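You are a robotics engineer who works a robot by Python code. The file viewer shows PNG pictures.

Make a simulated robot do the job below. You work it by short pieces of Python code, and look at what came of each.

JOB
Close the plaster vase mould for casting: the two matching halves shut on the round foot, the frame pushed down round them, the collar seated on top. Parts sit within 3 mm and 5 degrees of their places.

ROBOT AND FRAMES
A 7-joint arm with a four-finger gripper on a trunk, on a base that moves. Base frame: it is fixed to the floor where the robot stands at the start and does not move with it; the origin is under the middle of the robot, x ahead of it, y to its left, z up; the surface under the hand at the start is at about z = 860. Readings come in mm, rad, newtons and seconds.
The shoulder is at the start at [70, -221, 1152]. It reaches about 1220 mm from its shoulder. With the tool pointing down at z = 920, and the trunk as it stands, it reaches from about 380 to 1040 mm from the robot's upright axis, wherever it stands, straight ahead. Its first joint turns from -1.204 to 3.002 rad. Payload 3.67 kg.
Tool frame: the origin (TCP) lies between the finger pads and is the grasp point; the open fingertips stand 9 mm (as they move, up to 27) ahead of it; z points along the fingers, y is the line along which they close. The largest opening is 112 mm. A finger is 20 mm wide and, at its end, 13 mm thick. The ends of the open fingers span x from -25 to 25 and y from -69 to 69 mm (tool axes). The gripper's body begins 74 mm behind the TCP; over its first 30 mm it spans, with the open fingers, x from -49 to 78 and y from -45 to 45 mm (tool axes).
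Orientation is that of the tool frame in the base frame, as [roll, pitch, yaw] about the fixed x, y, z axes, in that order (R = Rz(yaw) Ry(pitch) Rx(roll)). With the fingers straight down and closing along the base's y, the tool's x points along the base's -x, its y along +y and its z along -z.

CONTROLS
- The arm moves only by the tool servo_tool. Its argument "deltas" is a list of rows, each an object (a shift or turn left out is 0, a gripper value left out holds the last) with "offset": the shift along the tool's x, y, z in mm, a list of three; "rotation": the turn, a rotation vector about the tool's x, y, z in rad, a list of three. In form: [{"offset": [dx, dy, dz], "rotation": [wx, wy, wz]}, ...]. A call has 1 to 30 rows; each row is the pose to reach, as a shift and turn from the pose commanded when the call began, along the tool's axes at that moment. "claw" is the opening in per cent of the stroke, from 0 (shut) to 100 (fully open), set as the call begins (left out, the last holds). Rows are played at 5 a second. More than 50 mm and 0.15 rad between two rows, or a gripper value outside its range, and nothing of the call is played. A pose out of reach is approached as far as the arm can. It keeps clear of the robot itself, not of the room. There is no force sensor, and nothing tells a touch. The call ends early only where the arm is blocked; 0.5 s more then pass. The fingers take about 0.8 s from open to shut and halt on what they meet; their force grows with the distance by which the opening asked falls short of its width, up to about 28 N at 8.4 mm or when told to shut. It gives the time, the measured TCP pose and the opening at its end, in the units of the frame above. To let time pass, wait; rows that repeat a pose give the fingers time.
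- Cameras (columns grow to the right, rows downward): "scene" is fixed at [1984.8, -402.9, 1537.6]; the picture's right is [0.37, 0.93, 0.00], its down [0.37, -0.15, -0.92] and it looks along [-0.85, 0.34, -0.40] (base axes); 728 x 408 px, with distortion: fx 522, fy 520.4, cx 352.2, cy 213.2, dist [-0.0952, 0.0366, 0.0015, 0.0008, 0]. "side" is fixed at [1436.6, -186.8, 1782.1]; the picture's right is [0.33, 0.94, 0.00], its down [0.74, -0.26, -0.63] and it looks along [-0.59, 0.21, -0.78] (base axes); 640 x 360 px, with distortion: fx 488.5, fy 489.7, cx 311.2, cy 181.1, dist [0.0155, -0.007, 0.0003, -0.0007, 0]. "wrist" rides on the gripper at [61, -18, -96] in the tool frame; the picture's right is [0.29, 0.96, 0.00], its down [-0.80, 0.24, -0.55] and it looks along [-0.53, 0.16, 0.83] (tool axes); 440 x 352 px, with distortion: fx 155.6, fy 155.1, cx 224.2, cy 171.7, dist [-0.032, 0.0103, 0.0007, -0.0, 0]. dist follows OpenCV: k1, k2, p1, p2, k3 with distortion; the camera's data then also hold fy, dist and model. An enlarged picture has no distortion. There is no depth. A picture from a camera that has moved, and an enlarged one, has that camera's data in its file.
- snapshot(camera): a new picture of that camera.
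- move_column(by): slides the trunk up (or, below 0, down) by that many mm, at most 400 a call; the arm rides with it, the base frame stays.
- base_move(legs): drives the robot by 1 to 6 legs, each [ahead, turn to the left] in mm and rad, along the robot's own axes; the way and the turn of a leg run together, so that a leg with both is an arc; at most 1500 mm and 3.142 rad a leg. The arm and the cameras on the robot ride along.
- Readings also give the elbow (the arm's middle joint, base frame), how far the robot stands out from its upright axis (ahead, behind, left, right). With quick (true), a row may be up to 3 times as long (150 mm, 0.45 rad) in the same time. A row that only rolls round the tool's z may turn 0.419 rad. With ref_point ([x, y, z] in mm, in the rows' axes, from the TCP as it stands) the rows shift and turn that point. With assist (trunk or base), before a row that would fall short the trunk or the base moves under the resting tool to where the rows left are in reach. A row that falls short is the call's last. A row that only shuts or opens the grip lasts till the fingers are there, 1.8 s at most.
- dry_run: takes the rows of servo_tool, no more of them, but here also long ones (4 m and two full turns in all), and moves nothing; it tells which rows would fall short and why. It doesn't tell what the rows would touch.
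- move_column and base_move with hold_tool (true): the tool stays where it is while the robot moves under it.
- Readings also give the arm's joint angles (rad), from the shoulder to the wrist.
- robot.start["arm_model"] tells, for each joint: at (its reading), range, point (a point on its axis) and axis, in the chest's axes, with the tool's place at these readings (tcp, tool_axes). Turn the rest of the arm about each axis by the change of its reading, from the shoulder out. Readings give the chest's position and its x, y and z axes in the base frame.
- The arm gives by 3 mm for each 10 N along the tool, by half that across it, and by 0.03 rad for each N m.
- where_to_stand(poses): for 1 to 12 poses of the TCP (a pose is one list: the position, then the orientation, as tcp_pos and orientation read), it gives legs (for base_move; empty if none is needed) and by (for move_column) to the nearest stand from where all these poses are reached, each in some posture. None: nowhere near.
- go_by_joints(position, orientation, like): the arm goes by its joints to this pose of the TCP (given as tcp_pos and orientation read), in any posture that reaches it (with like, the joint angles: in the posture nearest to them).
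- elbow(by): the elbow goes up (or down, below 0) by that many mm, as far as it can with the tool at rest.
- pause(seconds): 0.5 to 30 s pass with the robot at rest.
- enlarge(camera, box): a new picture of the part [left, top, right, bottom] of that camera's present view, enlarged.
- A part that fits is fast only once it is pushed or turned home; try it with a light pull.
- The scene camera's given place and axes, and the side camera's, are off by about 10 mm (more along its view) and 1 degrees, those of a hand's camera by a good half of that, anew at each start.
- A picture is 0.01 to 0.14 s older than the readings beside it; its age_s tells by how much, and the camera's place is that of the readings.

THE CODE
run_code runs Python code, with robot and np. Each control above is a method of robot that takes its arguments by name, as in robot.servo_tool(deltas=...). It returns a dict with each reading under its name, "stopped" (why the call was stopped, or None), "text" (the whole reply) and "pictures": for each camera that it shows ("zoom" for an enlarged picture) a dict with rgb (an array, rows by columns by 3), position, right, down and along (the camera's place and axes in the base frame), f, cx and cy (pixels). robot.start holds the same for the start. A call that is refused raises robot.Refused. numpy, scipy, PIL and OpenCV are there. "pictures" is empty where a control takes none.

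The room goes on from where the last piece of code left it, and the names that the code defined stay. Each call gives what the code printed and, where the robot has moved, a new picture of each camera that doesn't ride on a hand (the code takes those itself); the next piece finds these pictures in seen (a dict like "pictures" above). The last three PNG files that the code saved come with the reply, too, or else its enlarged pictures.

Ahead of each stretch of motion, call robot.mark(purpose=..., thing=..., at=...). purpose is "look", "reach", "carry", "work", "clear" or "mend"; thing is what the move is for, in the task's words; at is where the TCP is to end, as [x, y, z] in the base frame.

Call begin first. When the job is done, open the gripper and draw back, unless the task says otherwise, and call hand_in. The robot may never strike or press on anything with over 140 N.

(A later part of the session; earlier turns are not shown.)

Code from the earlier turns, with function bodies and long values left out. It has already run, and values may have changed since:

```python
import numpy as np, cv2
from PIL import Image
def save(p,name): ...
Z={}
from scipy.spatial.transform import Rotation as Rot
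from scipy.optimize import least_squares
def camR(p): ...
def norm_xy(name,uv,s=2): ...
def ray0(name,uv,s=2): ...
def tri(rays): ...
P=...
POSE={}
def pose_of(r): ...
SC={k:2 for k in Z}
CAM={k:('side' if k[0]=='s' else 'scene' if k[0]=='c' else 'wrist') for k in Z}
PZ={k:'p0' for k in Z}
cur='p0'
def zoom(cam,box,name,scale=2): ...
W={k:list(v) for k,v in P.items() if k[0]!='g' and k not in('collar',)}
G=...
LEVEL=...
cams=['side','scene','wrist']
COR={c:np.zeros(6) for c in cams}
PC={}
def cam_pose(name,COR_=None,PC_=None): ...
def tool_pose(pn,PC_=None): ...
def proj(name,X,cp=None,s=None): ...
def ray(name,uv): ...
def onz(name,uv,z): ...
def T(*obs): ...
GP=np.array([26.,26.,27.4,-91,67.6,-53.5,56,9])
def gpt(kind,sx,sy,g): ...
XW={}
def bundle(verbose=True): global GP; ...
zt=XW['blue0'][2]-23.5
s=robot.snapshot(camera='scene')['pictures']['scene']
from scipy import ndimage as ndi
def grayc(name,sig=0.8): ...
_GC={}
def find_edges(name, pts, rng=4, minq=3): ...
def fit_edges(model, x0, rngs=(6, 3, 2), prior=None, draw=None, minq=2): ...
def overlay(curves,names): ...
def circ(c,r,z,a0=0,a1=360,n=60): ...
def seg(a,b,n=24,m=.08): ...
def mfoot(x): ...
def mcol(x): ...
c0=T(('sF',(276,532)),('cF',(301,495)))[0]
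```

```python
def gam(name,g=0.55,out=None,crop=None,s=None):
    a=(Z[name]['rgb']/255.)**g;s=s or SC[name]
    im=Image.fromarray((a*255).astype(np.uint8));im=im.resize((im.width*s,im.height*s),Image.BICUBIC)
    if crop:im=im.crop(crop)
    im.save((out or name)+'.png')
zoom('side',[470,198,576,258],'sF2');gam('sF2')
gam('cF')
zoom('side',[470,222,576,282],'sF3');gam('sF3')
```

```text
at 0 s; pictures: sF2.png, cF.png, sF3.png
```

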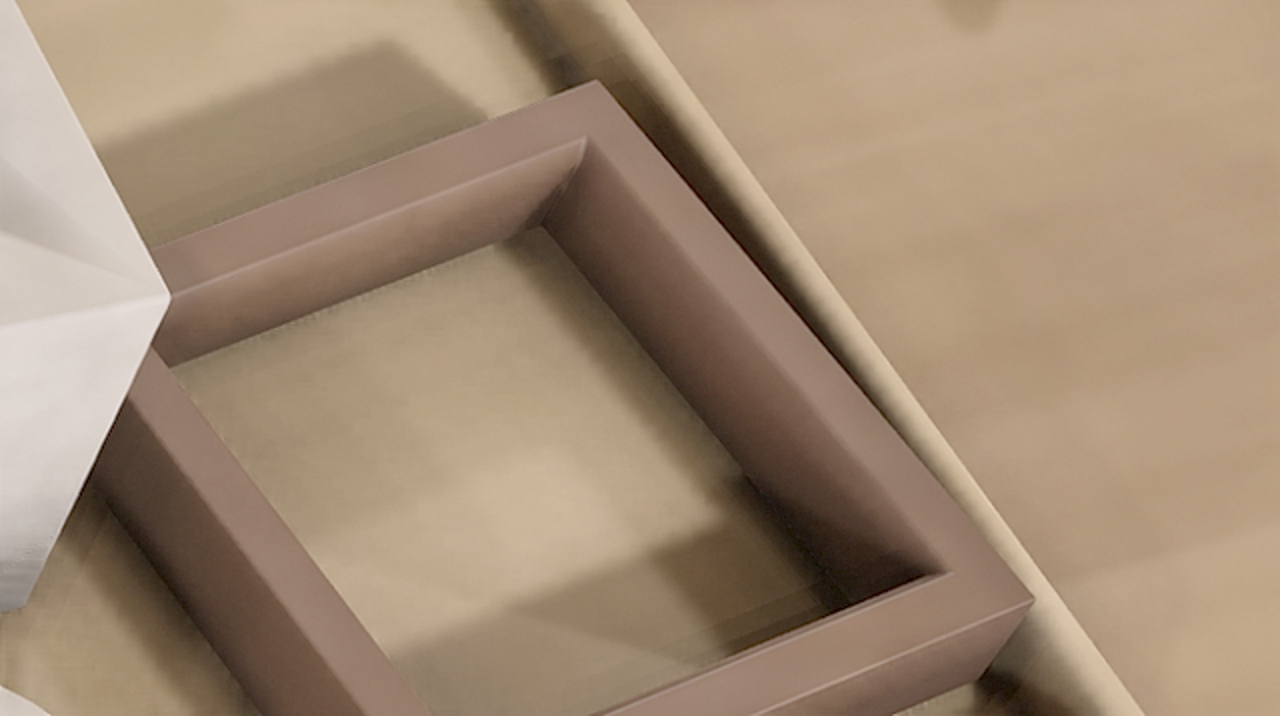

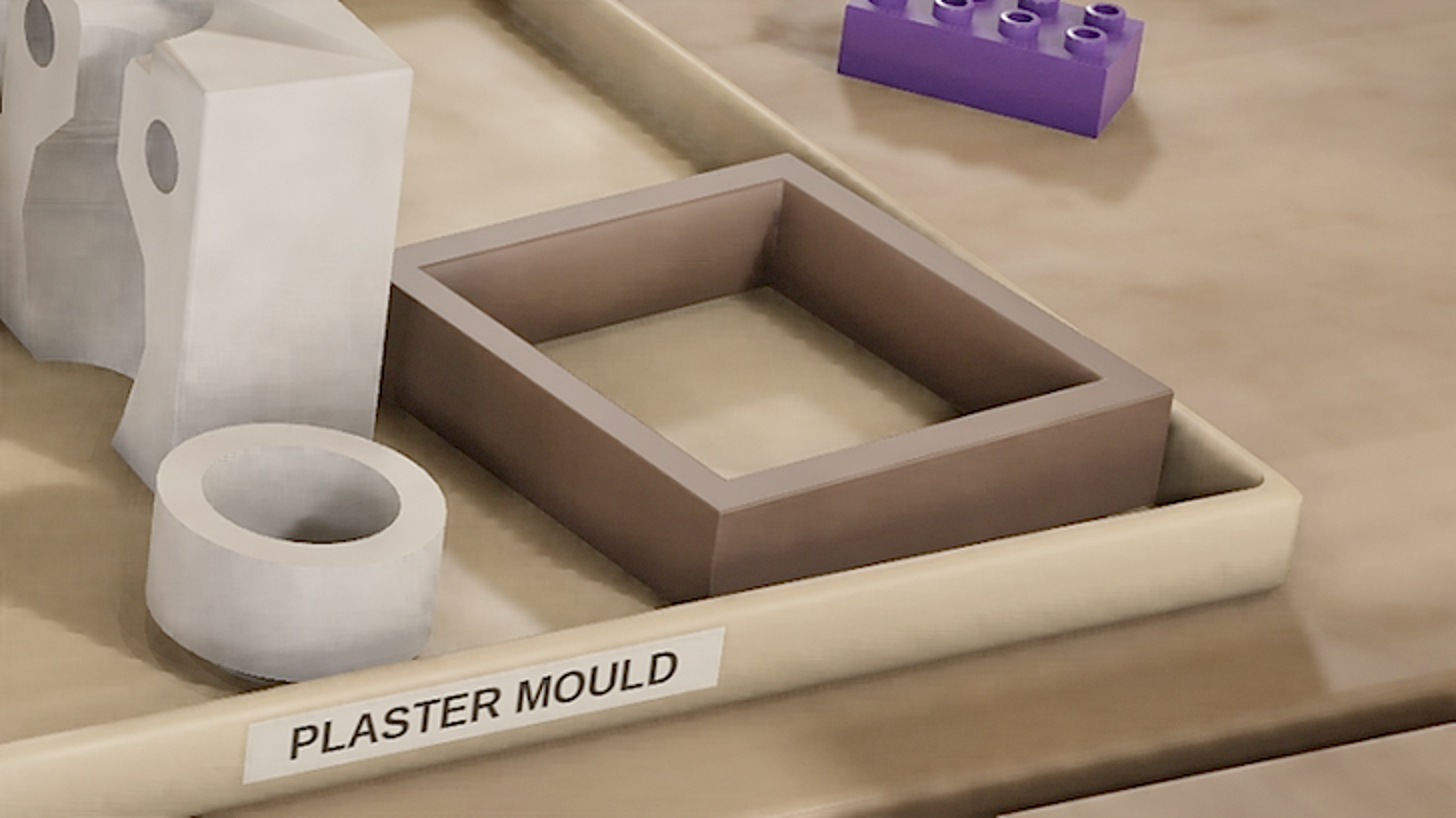

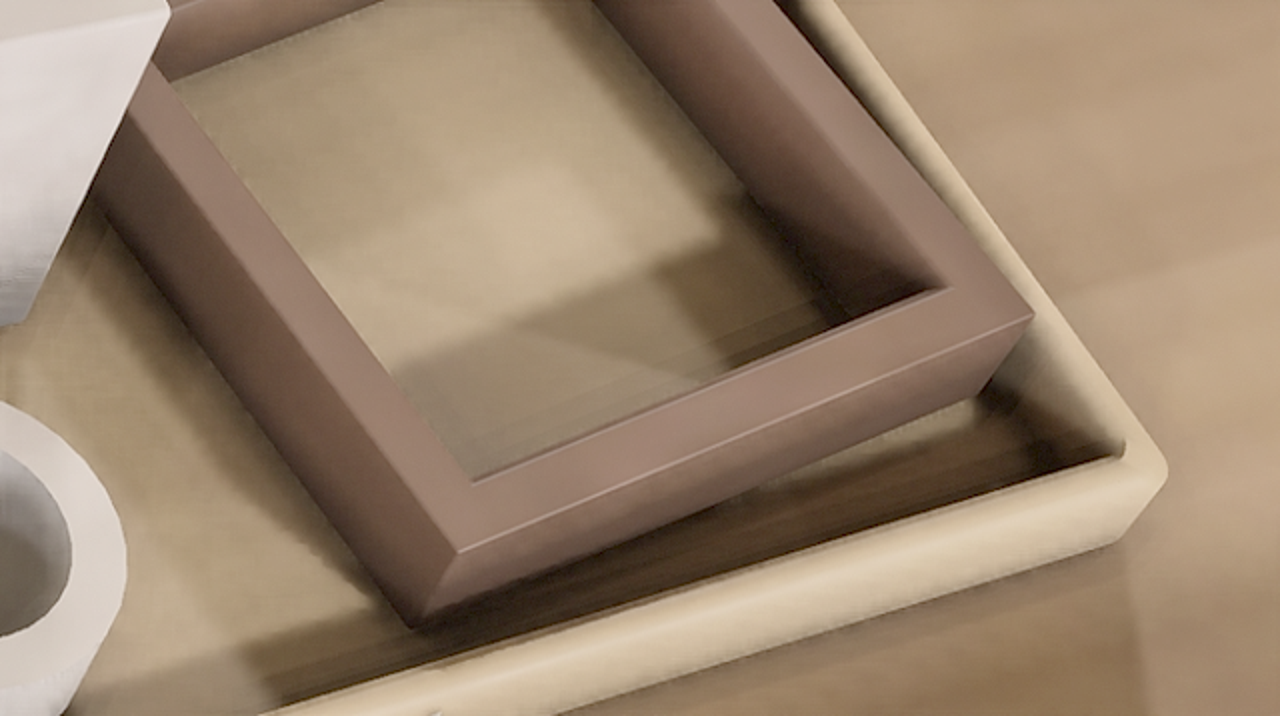

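```python
def Rz(a):return Rot.from_euler('z',a).as_matrix()
def box_edges(name,o,R,lo,hi,skip=(),n=24,sil=False):
    # box in local frame (o,R); returns visible edges; key=(axis,s1,s2)
    cam=R.T@(cam_pose(name)[0]-o);B=np.array([lo,hi],float);out=[]
    for ax in range(3):
        j,k=[i for i in range(3) if i!=ax]
        for sj in(0,1):
            for sk in(0,1):
                vj=(cam[j]>B[1,j]) if sj else (cam[j]<B[0,j]);vk=(cam[k]>B[1,k]) if sk else (cam[k]<B[0,k])
                if (vj or vk) and (ax,sj,sk) not in skip and not(sil and vj and vk):out.append((ax,sj,sk))
    return out
def edge_pts(key,o,R,lo,hi,n=24,rng=(.06,.94)):
    ax,sj,sk=key;j,k=[i for i in range(3) if i!=ax];B=np.array([lo,hi],float)
    p=np.zeros((n,3));p[:,ax]=B[0,ax]+(B[1,ax]-B[0,ax])*np.linspace(*rng,n);p[:,j]=B[sj,j];p[:,k]=B[sk,k]
    return o+p@R.T
def half_model(imgs,x0,dims=None):
    def un(x):
        L,D,H=x[4:7] if dims is None else dims
        return np.array(x[:3]),Rz(x[3]),[-D,-L/2,0],[0,L/2,H]
    keys={n:box_edges(n,*un(x0)) for n in imgs}
    return lambda x:[(n,edge_pts(k,*un(x))) for n in imgs for k in keys[n]]
def h0(a,b,c):
    m=(XW[a]+XW[b])/2;n=XW[b]-XW[c];return [m[0],m[1],862.3,np.arctan2(n[1],n[0]),94.5,47.2,100]
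zoom('side',[350,215,474,293],'sA2');zoom('scene',[400,212,521,280],'cB2')
x0=h0('A1','A4','A3');hA=fit_edges(half_model(['sA2','cA'],x0),x0,rngs=(4,2,2),draw=['sA2'])
x0=h0('B1','B4','B3');hB=fit_edges(half_model(['sB','cB2'],x0),x0,rngs=(4,2,2),draw=['cB2'])
print(np.degrees(hA[3]),np.degrees(hB[3]))
def mfr(x):
    o=np.array(x[:3]);R=Rz(x[3]);a,b,ai,bi,H,w,zw=x[4:];L=[]
    for n in('sF2','sF3','cF'):
        for k in[(0,0,1),(0,1,1),(1,0,1),(1,1,1)]:
            L.append((n,edge_pts(k,o,R,[-a/2,-b/2,-H],[a/2,b/2,0])))
            if k in[(1,1,1)] and n!='cF':L.append((n,edge_pts(k,o,R,[-w/2,-w/2,-H],[w/2,w/2,-zw])))
            else:L.append((n,edge_pts(k,o,R,[-ai/2,-bi/2,-H],[ai/2,bi/2,0])))
    return L
fc=(XW['F1']+XW['F3'])/2
fr=fit_edges(mfr,[*fc,np.radians(2.7),122,122,101,101,28,96,7],rngs=(4,2,2),draw=['sF3'],prior=lambda x:[x[8]-28,x[10]-7]);print(np.degrees(fr[3]))
print(T(('sF2',(577,168)),('cF',(779,207))),T(('sF2',(586,137)),('cF',(783,179))),T(('sF2',(542,225)),('cF',(768,285))))
```

```text
fit [1008.62  143.78  862.05   -2.27   94.61   47.82  100.19] med 0.24 n 331
fit [983.09 274.52 863.41  -1.7   94.82  47.48  98.98] med 0.27 n 375
-130.06698227131957 -97.40655495033708
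fit [1049.31  403.66  890.28    0.05  122.07  121.74  102.37  101.8    28.     94.38    7.  ] med 0.25 n 439
2.7432532499515307
(array([998.76, 449.73, 884.87]), [np.float64(0.1804050102895406), np.float64(0.18040501028971018)]) (array([996.09, 451.78, 890.29]), [np.float64(0.06428955081027413), np.float64(0.06428955081038812)]) (array([997.28, 451.01, 863.71]), [np.float64(0.19014468048382308), np.float64(0.1901446804832899)])
at 0 s; pictures: o_sA2.png, o_cB2.png, o_sF3.png
```

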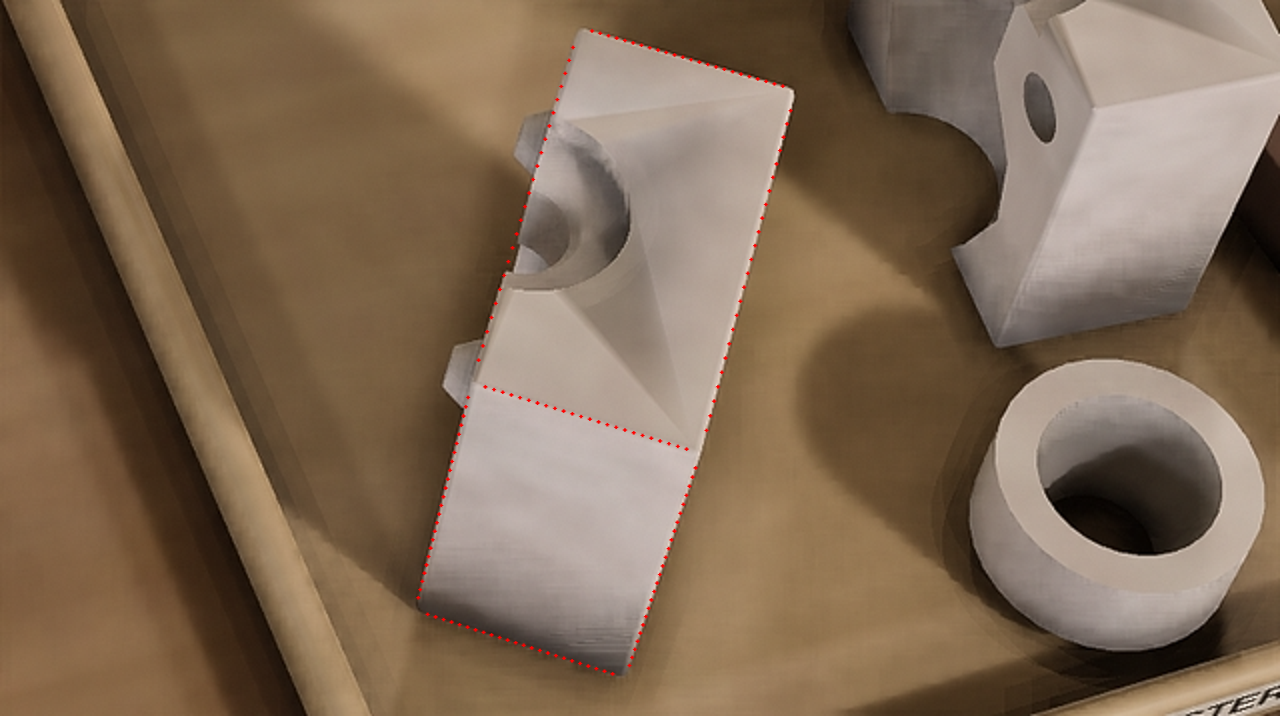

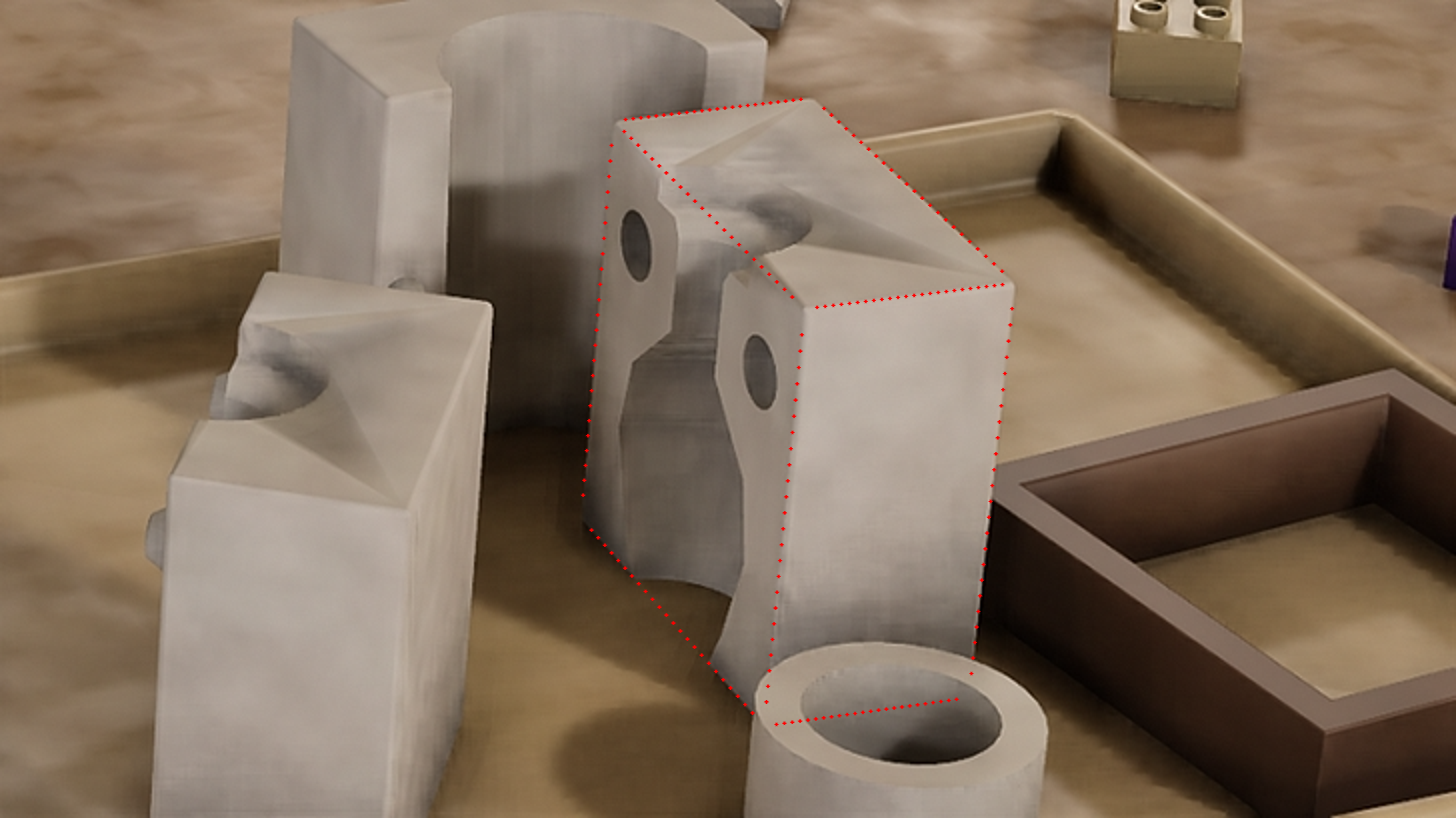

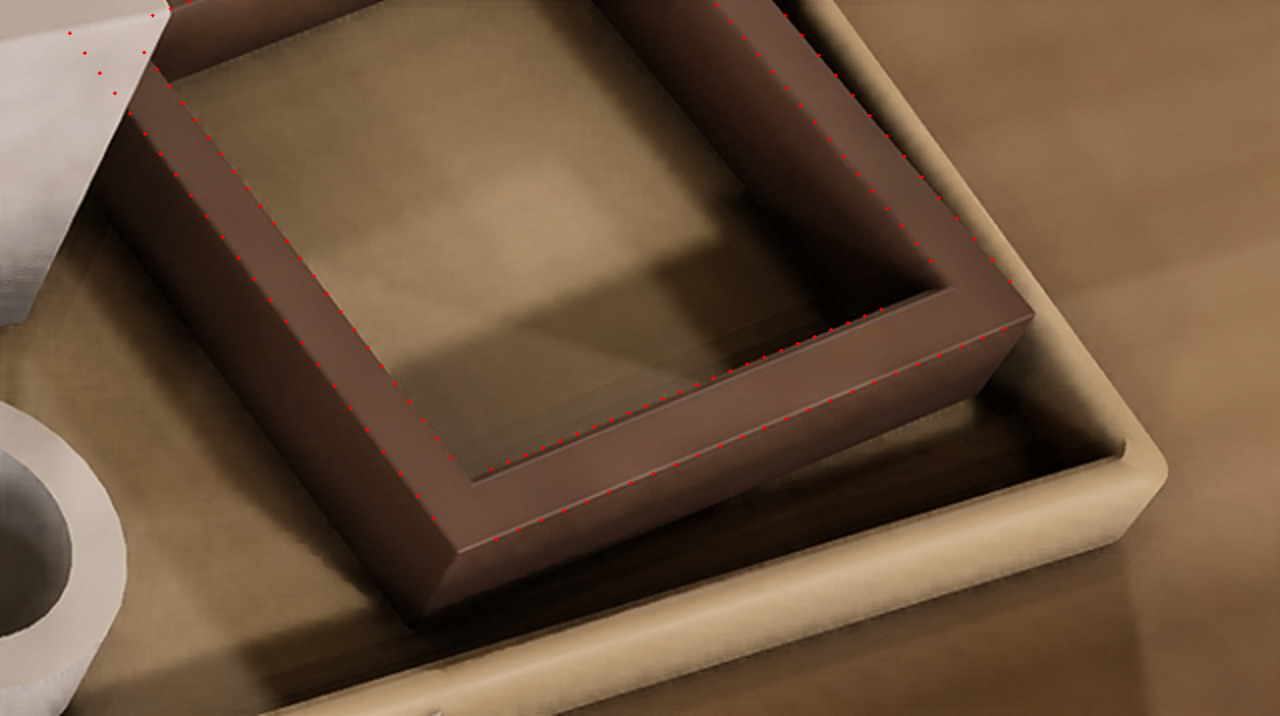

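```python
def Rt(psi):
    c,s=np.cos(psi),np.sin(psi);return np.array([[c,s,0],[s,-c,0],[0,0,-1.]])
def eul(R):return list(Rot.from_matrix(R).as_euler('xyz'))
rad=np.radians
keyp=[([1026,164,942],230),([990,-20,1000],150),([960,-125,962],82.6),([960,-92,962],82.6),([986.6,301,942],82.6),([968,-38,962],82.6),([995,401,903],92.7),([910,-58,1010],82.6),([1083,263,900],82.6),([964,-65,1015],82.6)]
print(robot.where_to_stand(poses=[[*p,*eul(Rt(rad(a)))] for p,a in keyp]))
AM=robot.start['arm_model']
def fk(q):
    R=np.array(AM['tool_axes']).T;p=np.array(AM['tcp'],float);el=np.array(AM['point'][3],float)
    for i in range(6,-1,-1):
        a=np.array(AM['axis'][i]);Q=Rot.from_rotvec(a/np.linalg.norm(a)*(q[i]-AM['at'][i])).as_matrix();c=np.array(AM['point'][i])
        p=c+Q@(p-c);R=Q@R
        if i<3:el=c+Q@(el-c)
    return p,R,el
lo,hi=np.array(AM['range']).T
def ik(p,R,q0):
    f=lambda q:np.r_[fk(q)[0]-p,300*Rot.from_matrix(fk(q)[1]@R.T).as_rotvec(),1*(q-q0)]
    s=least_squares(f,np.clip(q0,lo+.01,hi-.01),bounds=(lo,hi));return s.x,np.linalg.norm(s.fun[:6])
for d,phi in[(180,.55),(190,.75)]:
    b=np.array([d/phi*np.sin(phi),d/phi*(1-np.cos(phi)),1152.5]);print('base',b,'hand',b+Rz(phi)@np.array(AM['tcp']));q=np.array(AM['at'])
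    for p,a in keyp:
        q,e=ik(Rz(-phi)@(np.array(p)-b),Rz(-phi)@Rt(rad(a)),q);print(p,a,q,round(e,2),b+Rz(phi)@fk(q)[2])
```

```text
{'stopped': None, 'text': 'legs: [[0.0, 0.588], [270.4, 0.0], [0.0, -0.326]]\nby: 0.0', 'legs': [[0.0, 0.588], [270.4, 0.0], [0.0, -0.326]], 'by': 0.0, 'pictures': {}}
base [ 171.06   48.26 1152.5 ] hand [ 840.12    4.29 1174.5 ]
[1026, 164, 942] 230 [ 2.36  0.02 -0.23  1.66  0.22 -0.73 -0.66] 0.0 [ 688.87   84.08 1497.68]
[990, -20, 1000] 150 [ 2.45 -0.06 -0.62  1.87  0.61 -0.8   0.15] 0.0 [ 642.01   92.16 1534.57]
[960, -125, 962] 82.6 [ 2.32 -0.08 -0.84  1.97  0.91 -0.83  0.92] 0.0 [ 677.47  114.83 1490.63]
[960, -92, 962] 82.6 [ 2.32 -0.12 -0.82  1.97  0.92 -0.84  0.96] 0.0 [ 665.21  136.9  1487.43]
[986.6, 301, 942] 82.6 [ 2.25 -0.4  -0.45  1.58  0.77 -0.93  1.72] 0.01 [ 587.57  265.57 1430.33]
[968, -38, 962] 82.6 [ 2.43 -0.04 -0.61  1.94  0.66 -0.71  1.26] 0.0 [ 654.93   85.72 1527.53]
[995, 401, 903] 92.7 [ 2.14 -0.4  -0.37  1.37  0.67 -0.94  1.77] 0.01 [ 608.79  281.56 1385.77]
[910, -58, 1010] 82.6 [ 2.59 -0.05 -0.61  2.08  0.56 -0.7   1.29] 0.01 [ 598.19   58.11 1579.31]
[1083, 263, 900] 82.6 [ 2.11 -0.22 -0.47  1.36  0.65 -0.93  1.75] 0.01 [ 682.74  219.36 1385.27]
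[964, -65, 1015] 82.6 [ 2.53 -0.01 -0.63  1.94  0.53 -0.76  1.31] 0.0 [ 629.14   51.2  1562.13]
base [ 172.68   67.97 1152.5 ] hand [ 837.14  157.79 1174.5 ]
[1026, 164, 942] 230 [ 2.46  0.21 -0.4   1.79  0.16 -0.65 -0.69] 0.0 [ 711.99   98.9  1522.5 ]
[990, -20, 1000] 150 [ 2.52  0.11 -0.82  1.96  0.57 -0.74  0.08] 0.0 [ 667.61  110.39 1554.29]
[960, -125, 962] 82.6 [ 2.37  0.13 -1.03  2.03  0.89 -0.79  0.81] 0.0 [ 713.16  133.44 1505.91]
[960, -92, 962] 82.6 [ 2.36  0.08 -1.    2.04  0.91 -0.79  0.85] 0.0 [ 701.45  156.95 1504.2 ]
[986.6, 301, 942] 82.6 [ 2.17 -0.35 -0.74  1.73  1.   -0.99  1.49] 0.0 [ 578.35  357.36 1412.16]
[968, -38, 962] 82.6 [ 2.35  0.02 -0.94  2.02  0.91 -0.8   0.95] 0.0 [ 684.56  187.09 1500.78]
[995, 401, 903] 92.7 [ 2.09 -0.38 -0.69  1.55  0.97 -0.99  1.5 ] 0.0 [ 582.13  379.24 1370.95]
[910, -58, 1010] 82.6 [ 2.46 -0.04 -1.    2.15  0.85 -0.81  0.91] 0.0 [ 632.92  180.68 1544.44]
[1083, 263, 900] 82.6 [ 2.05 -0.17 -0.78  1.53  0.96 -0.99  1.48] 0.01 [ 674.09  321.81 1368.5 ]
[964, -65, 1015] 82.6 [ 2.41  0.01 -1.01  2.02  0.82 -0.87  0.96] 0.0 [ 663.12  172.25 1527.79]
at 0 s; pictures: scene, side
```

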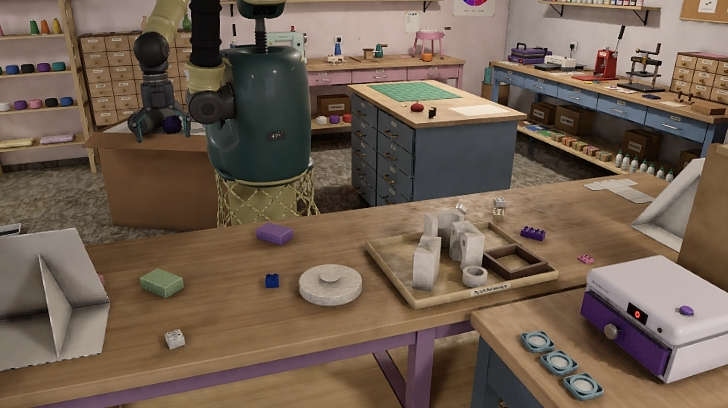

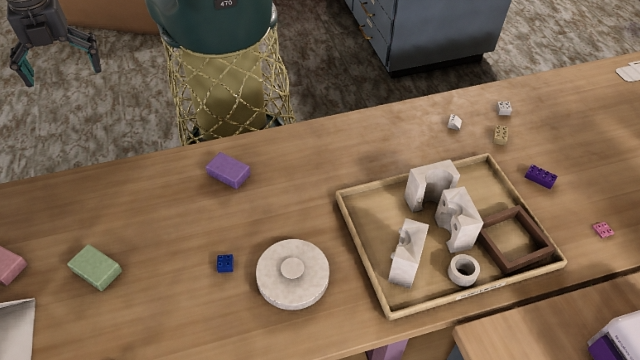

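```python
last=None
def upd(r,name=None):
    global last,cur
    last=r
    cur=name or 'p%d'%len(POSE);POSE[cur]=pose_of(r)
    t,R=POSE[cur]
    print(cur,'tcp',t,'psi %.2f'%np.degrees(np.arctan2(R[1,0],R[0,0])),'tilt(z axis xy, deg)',np.degrees(R[:2,2]),'w',r['grip_width'],'stopped',r['stopped'],'t',r['clock'])
    print('   q',r['joint angles'],'chest',r['chest position'])
    return r
robot.mark(purpose='reach',thing='mould half with pegs',at=[828,154,1172])
r=upd(robot.base_move(legs=[[180,0.75]]));print(r['text'])
```

```text
p1 tcp [ 829.6  155.5 1173.4] psi -136.99 tilt(z axis xy, deg) [-0.02  0.02] w 111.9 stopped None t 2.7
   q [2.96, -0.094, -0.431, 2.101, 0.202, -0.923, -0.536] chest [165.1, 65.6, 1151.1]
clock: 2.7
tcp_pos: [829.6, 155.5, 1173.4]
orientation: [3.141, 0.0, -2.391]
grip_width: 111.9
joint angles: [2.96, -0.094, -0.431, 2.101, 0.202, -0.923, -0.536]
elbow: [436.3, 62.6, 1655.7]
trunk travel left (down, up): [-600.0, 240.0]
robot x, y, heading: [165.7, 66.2, 0.745]
stands out: [616.0, 280.0, 300.0, 466.0]
chest position: [165.1, 65.6, 1151.1]
chest axes: [[0.7317, 0.6816, -0.0004], [-0.6816, 0.7317, 0.0001], [0.0003, 0.0002, 1.0]]
at 3 s; pictures: scene, side
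```

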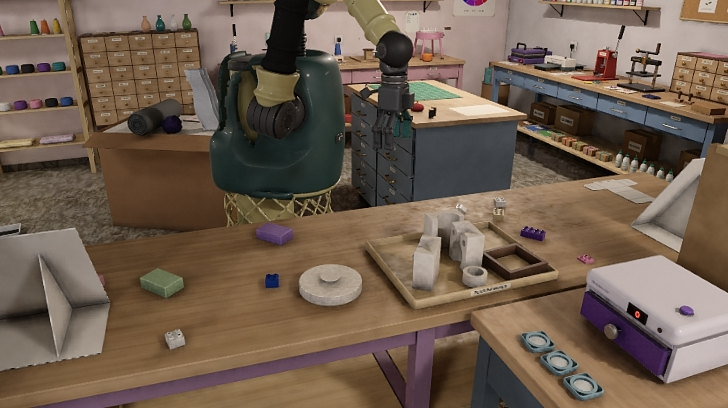

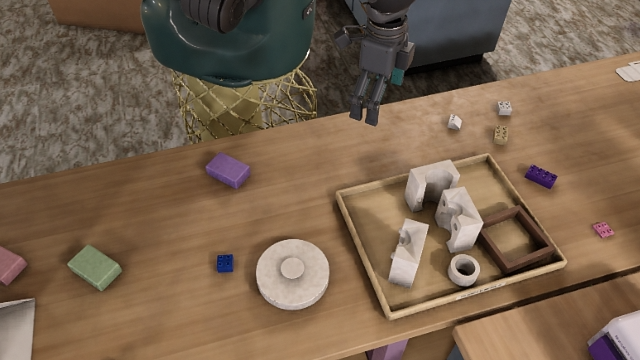

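```python
RAW={'side':robot.start['pictures']['side'],'scene':robot.start['pictures']['scene']}
for c in('side','scene'):Z['raw'+c]=RAW[c];SC['raw'+c]=1;CAM['raw'+c]=c;PZ['raw'+c]='p0'
def wsnap(name):
    z=robot.snapshot(camera='wrist')['pictures']['wrist'];Z[name]=z;SC[name]=3;CAM[name]='wrist';PZ[name]=cur
    Image.fromarray(z['rgb']).resize((1320,1056),Image.BICUBIC).save(name+'.png');return z
def zat(cam,X,name,mag=6,raw=None):
    u=proj(raw or 'raw'+cam,X,s=1);Wd,H={'side':(640,360),'scene':(728,408),'wrist':(440,352)}[cam];w,h=Wd/mag,H/mag
    l=np.clip(u[0]-w/2,0,Wd-w);t=np.clip(u[1]-h/2,0,H-h)
    return zoom(cam,[l,t,l+w,t+h],name,3 if cam=='wrist' else 2)
t,R=POSE[cur]
zat('side',t+R@[0,0,-45],'sG1',3.3);zat('scene',t+R@[0,0,-45],'cG1',5.5);wsnap('w1');
```

```text
at 3 s; pictures: sG1.png, cG1.png, w1.png
```

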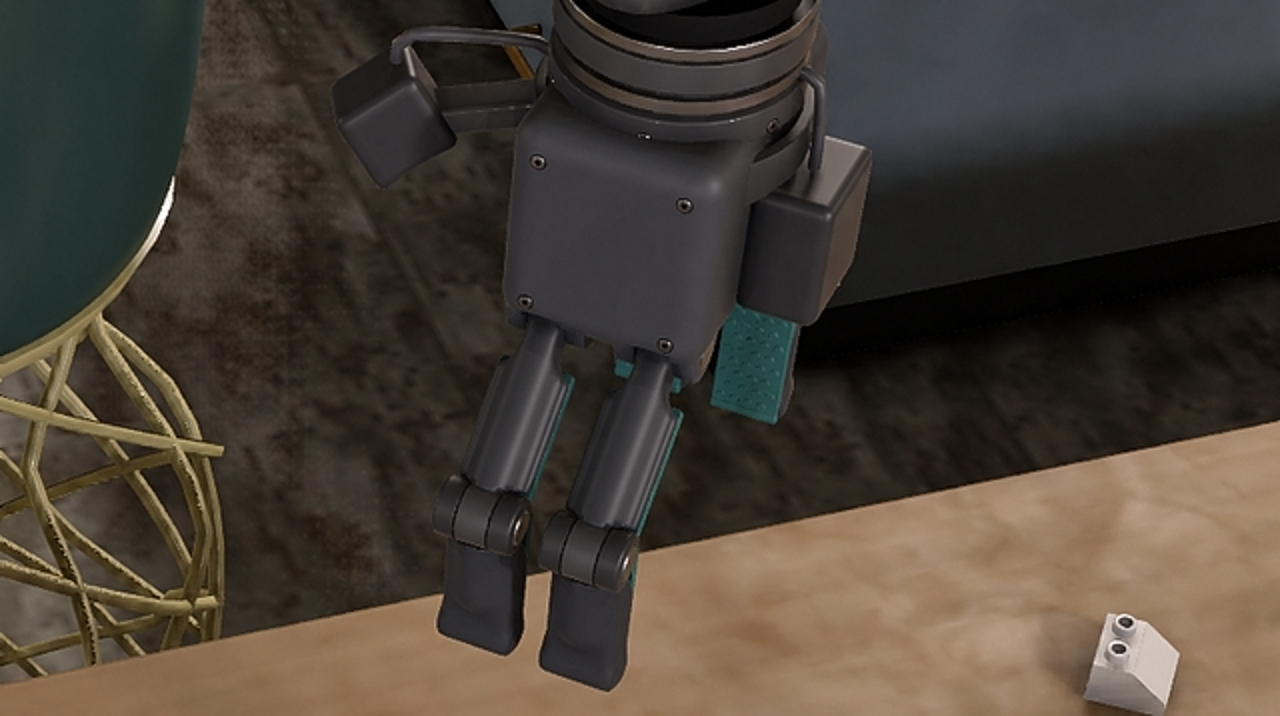

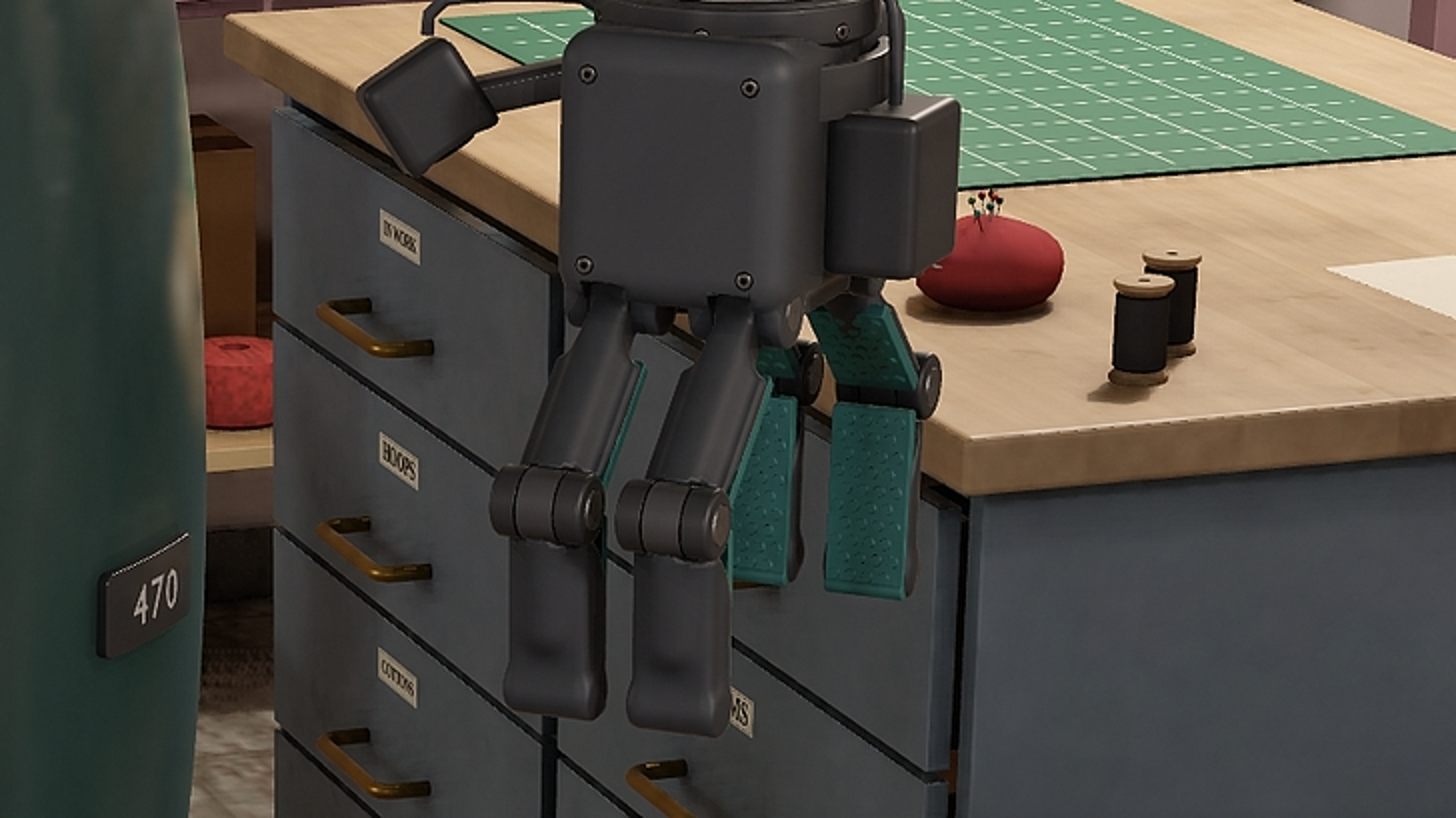

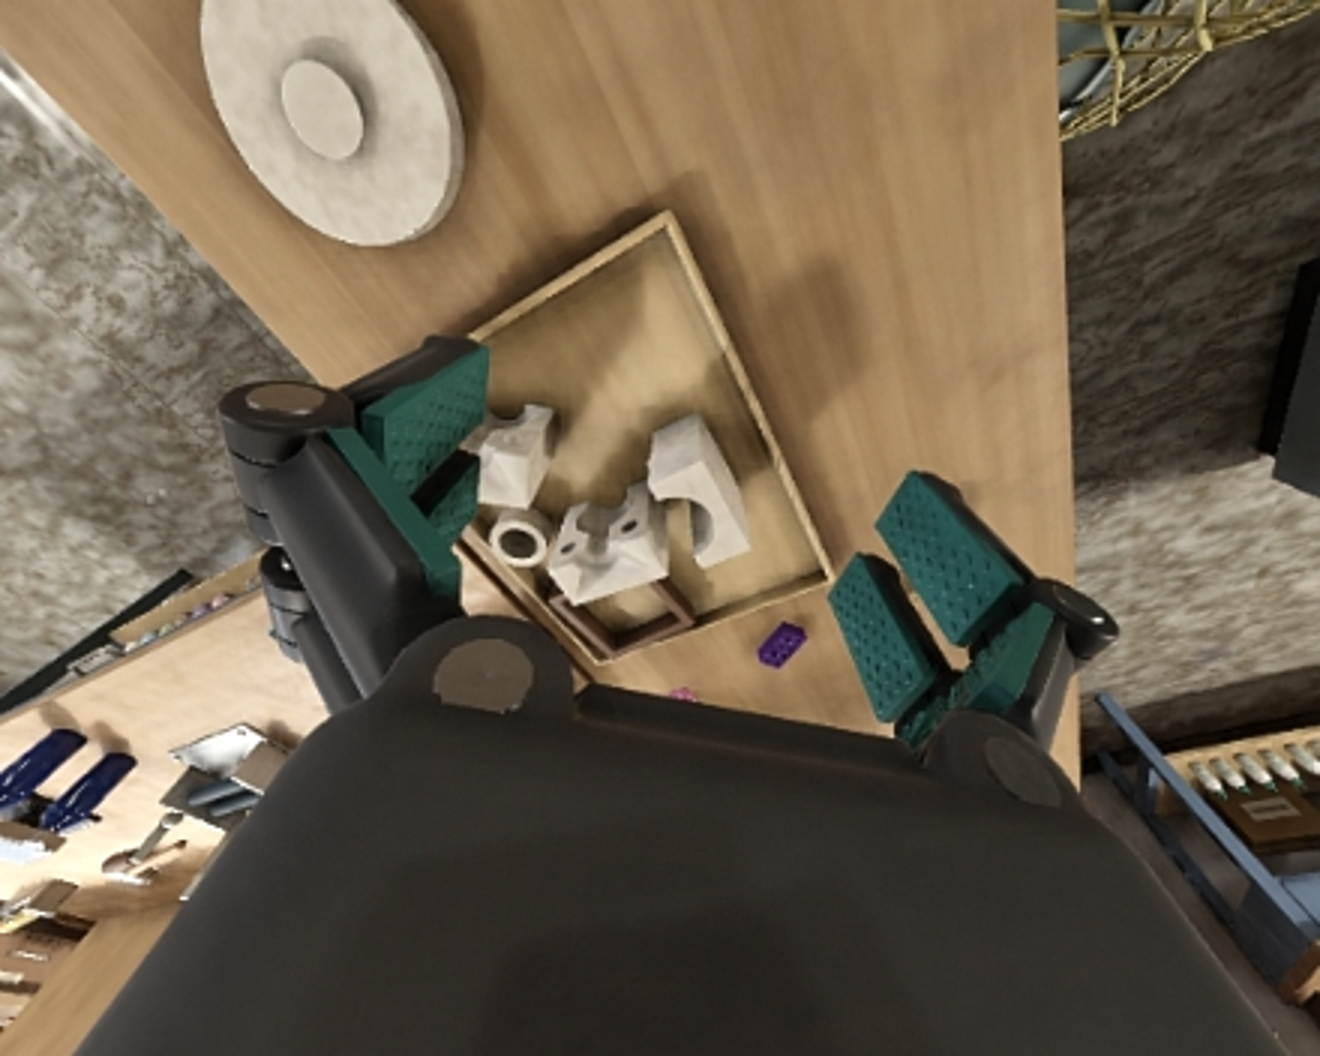

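```python
zoom('wrist',[150,128,260,216],'w1a',3);zoom('wrist',[55,0,165,88],'w1b',3);zoom('wrist',[180,165,280,245],'w1c',3);
```

```text
at 3 s; pictures: w1a.png, w1b.png, w1c.png
```

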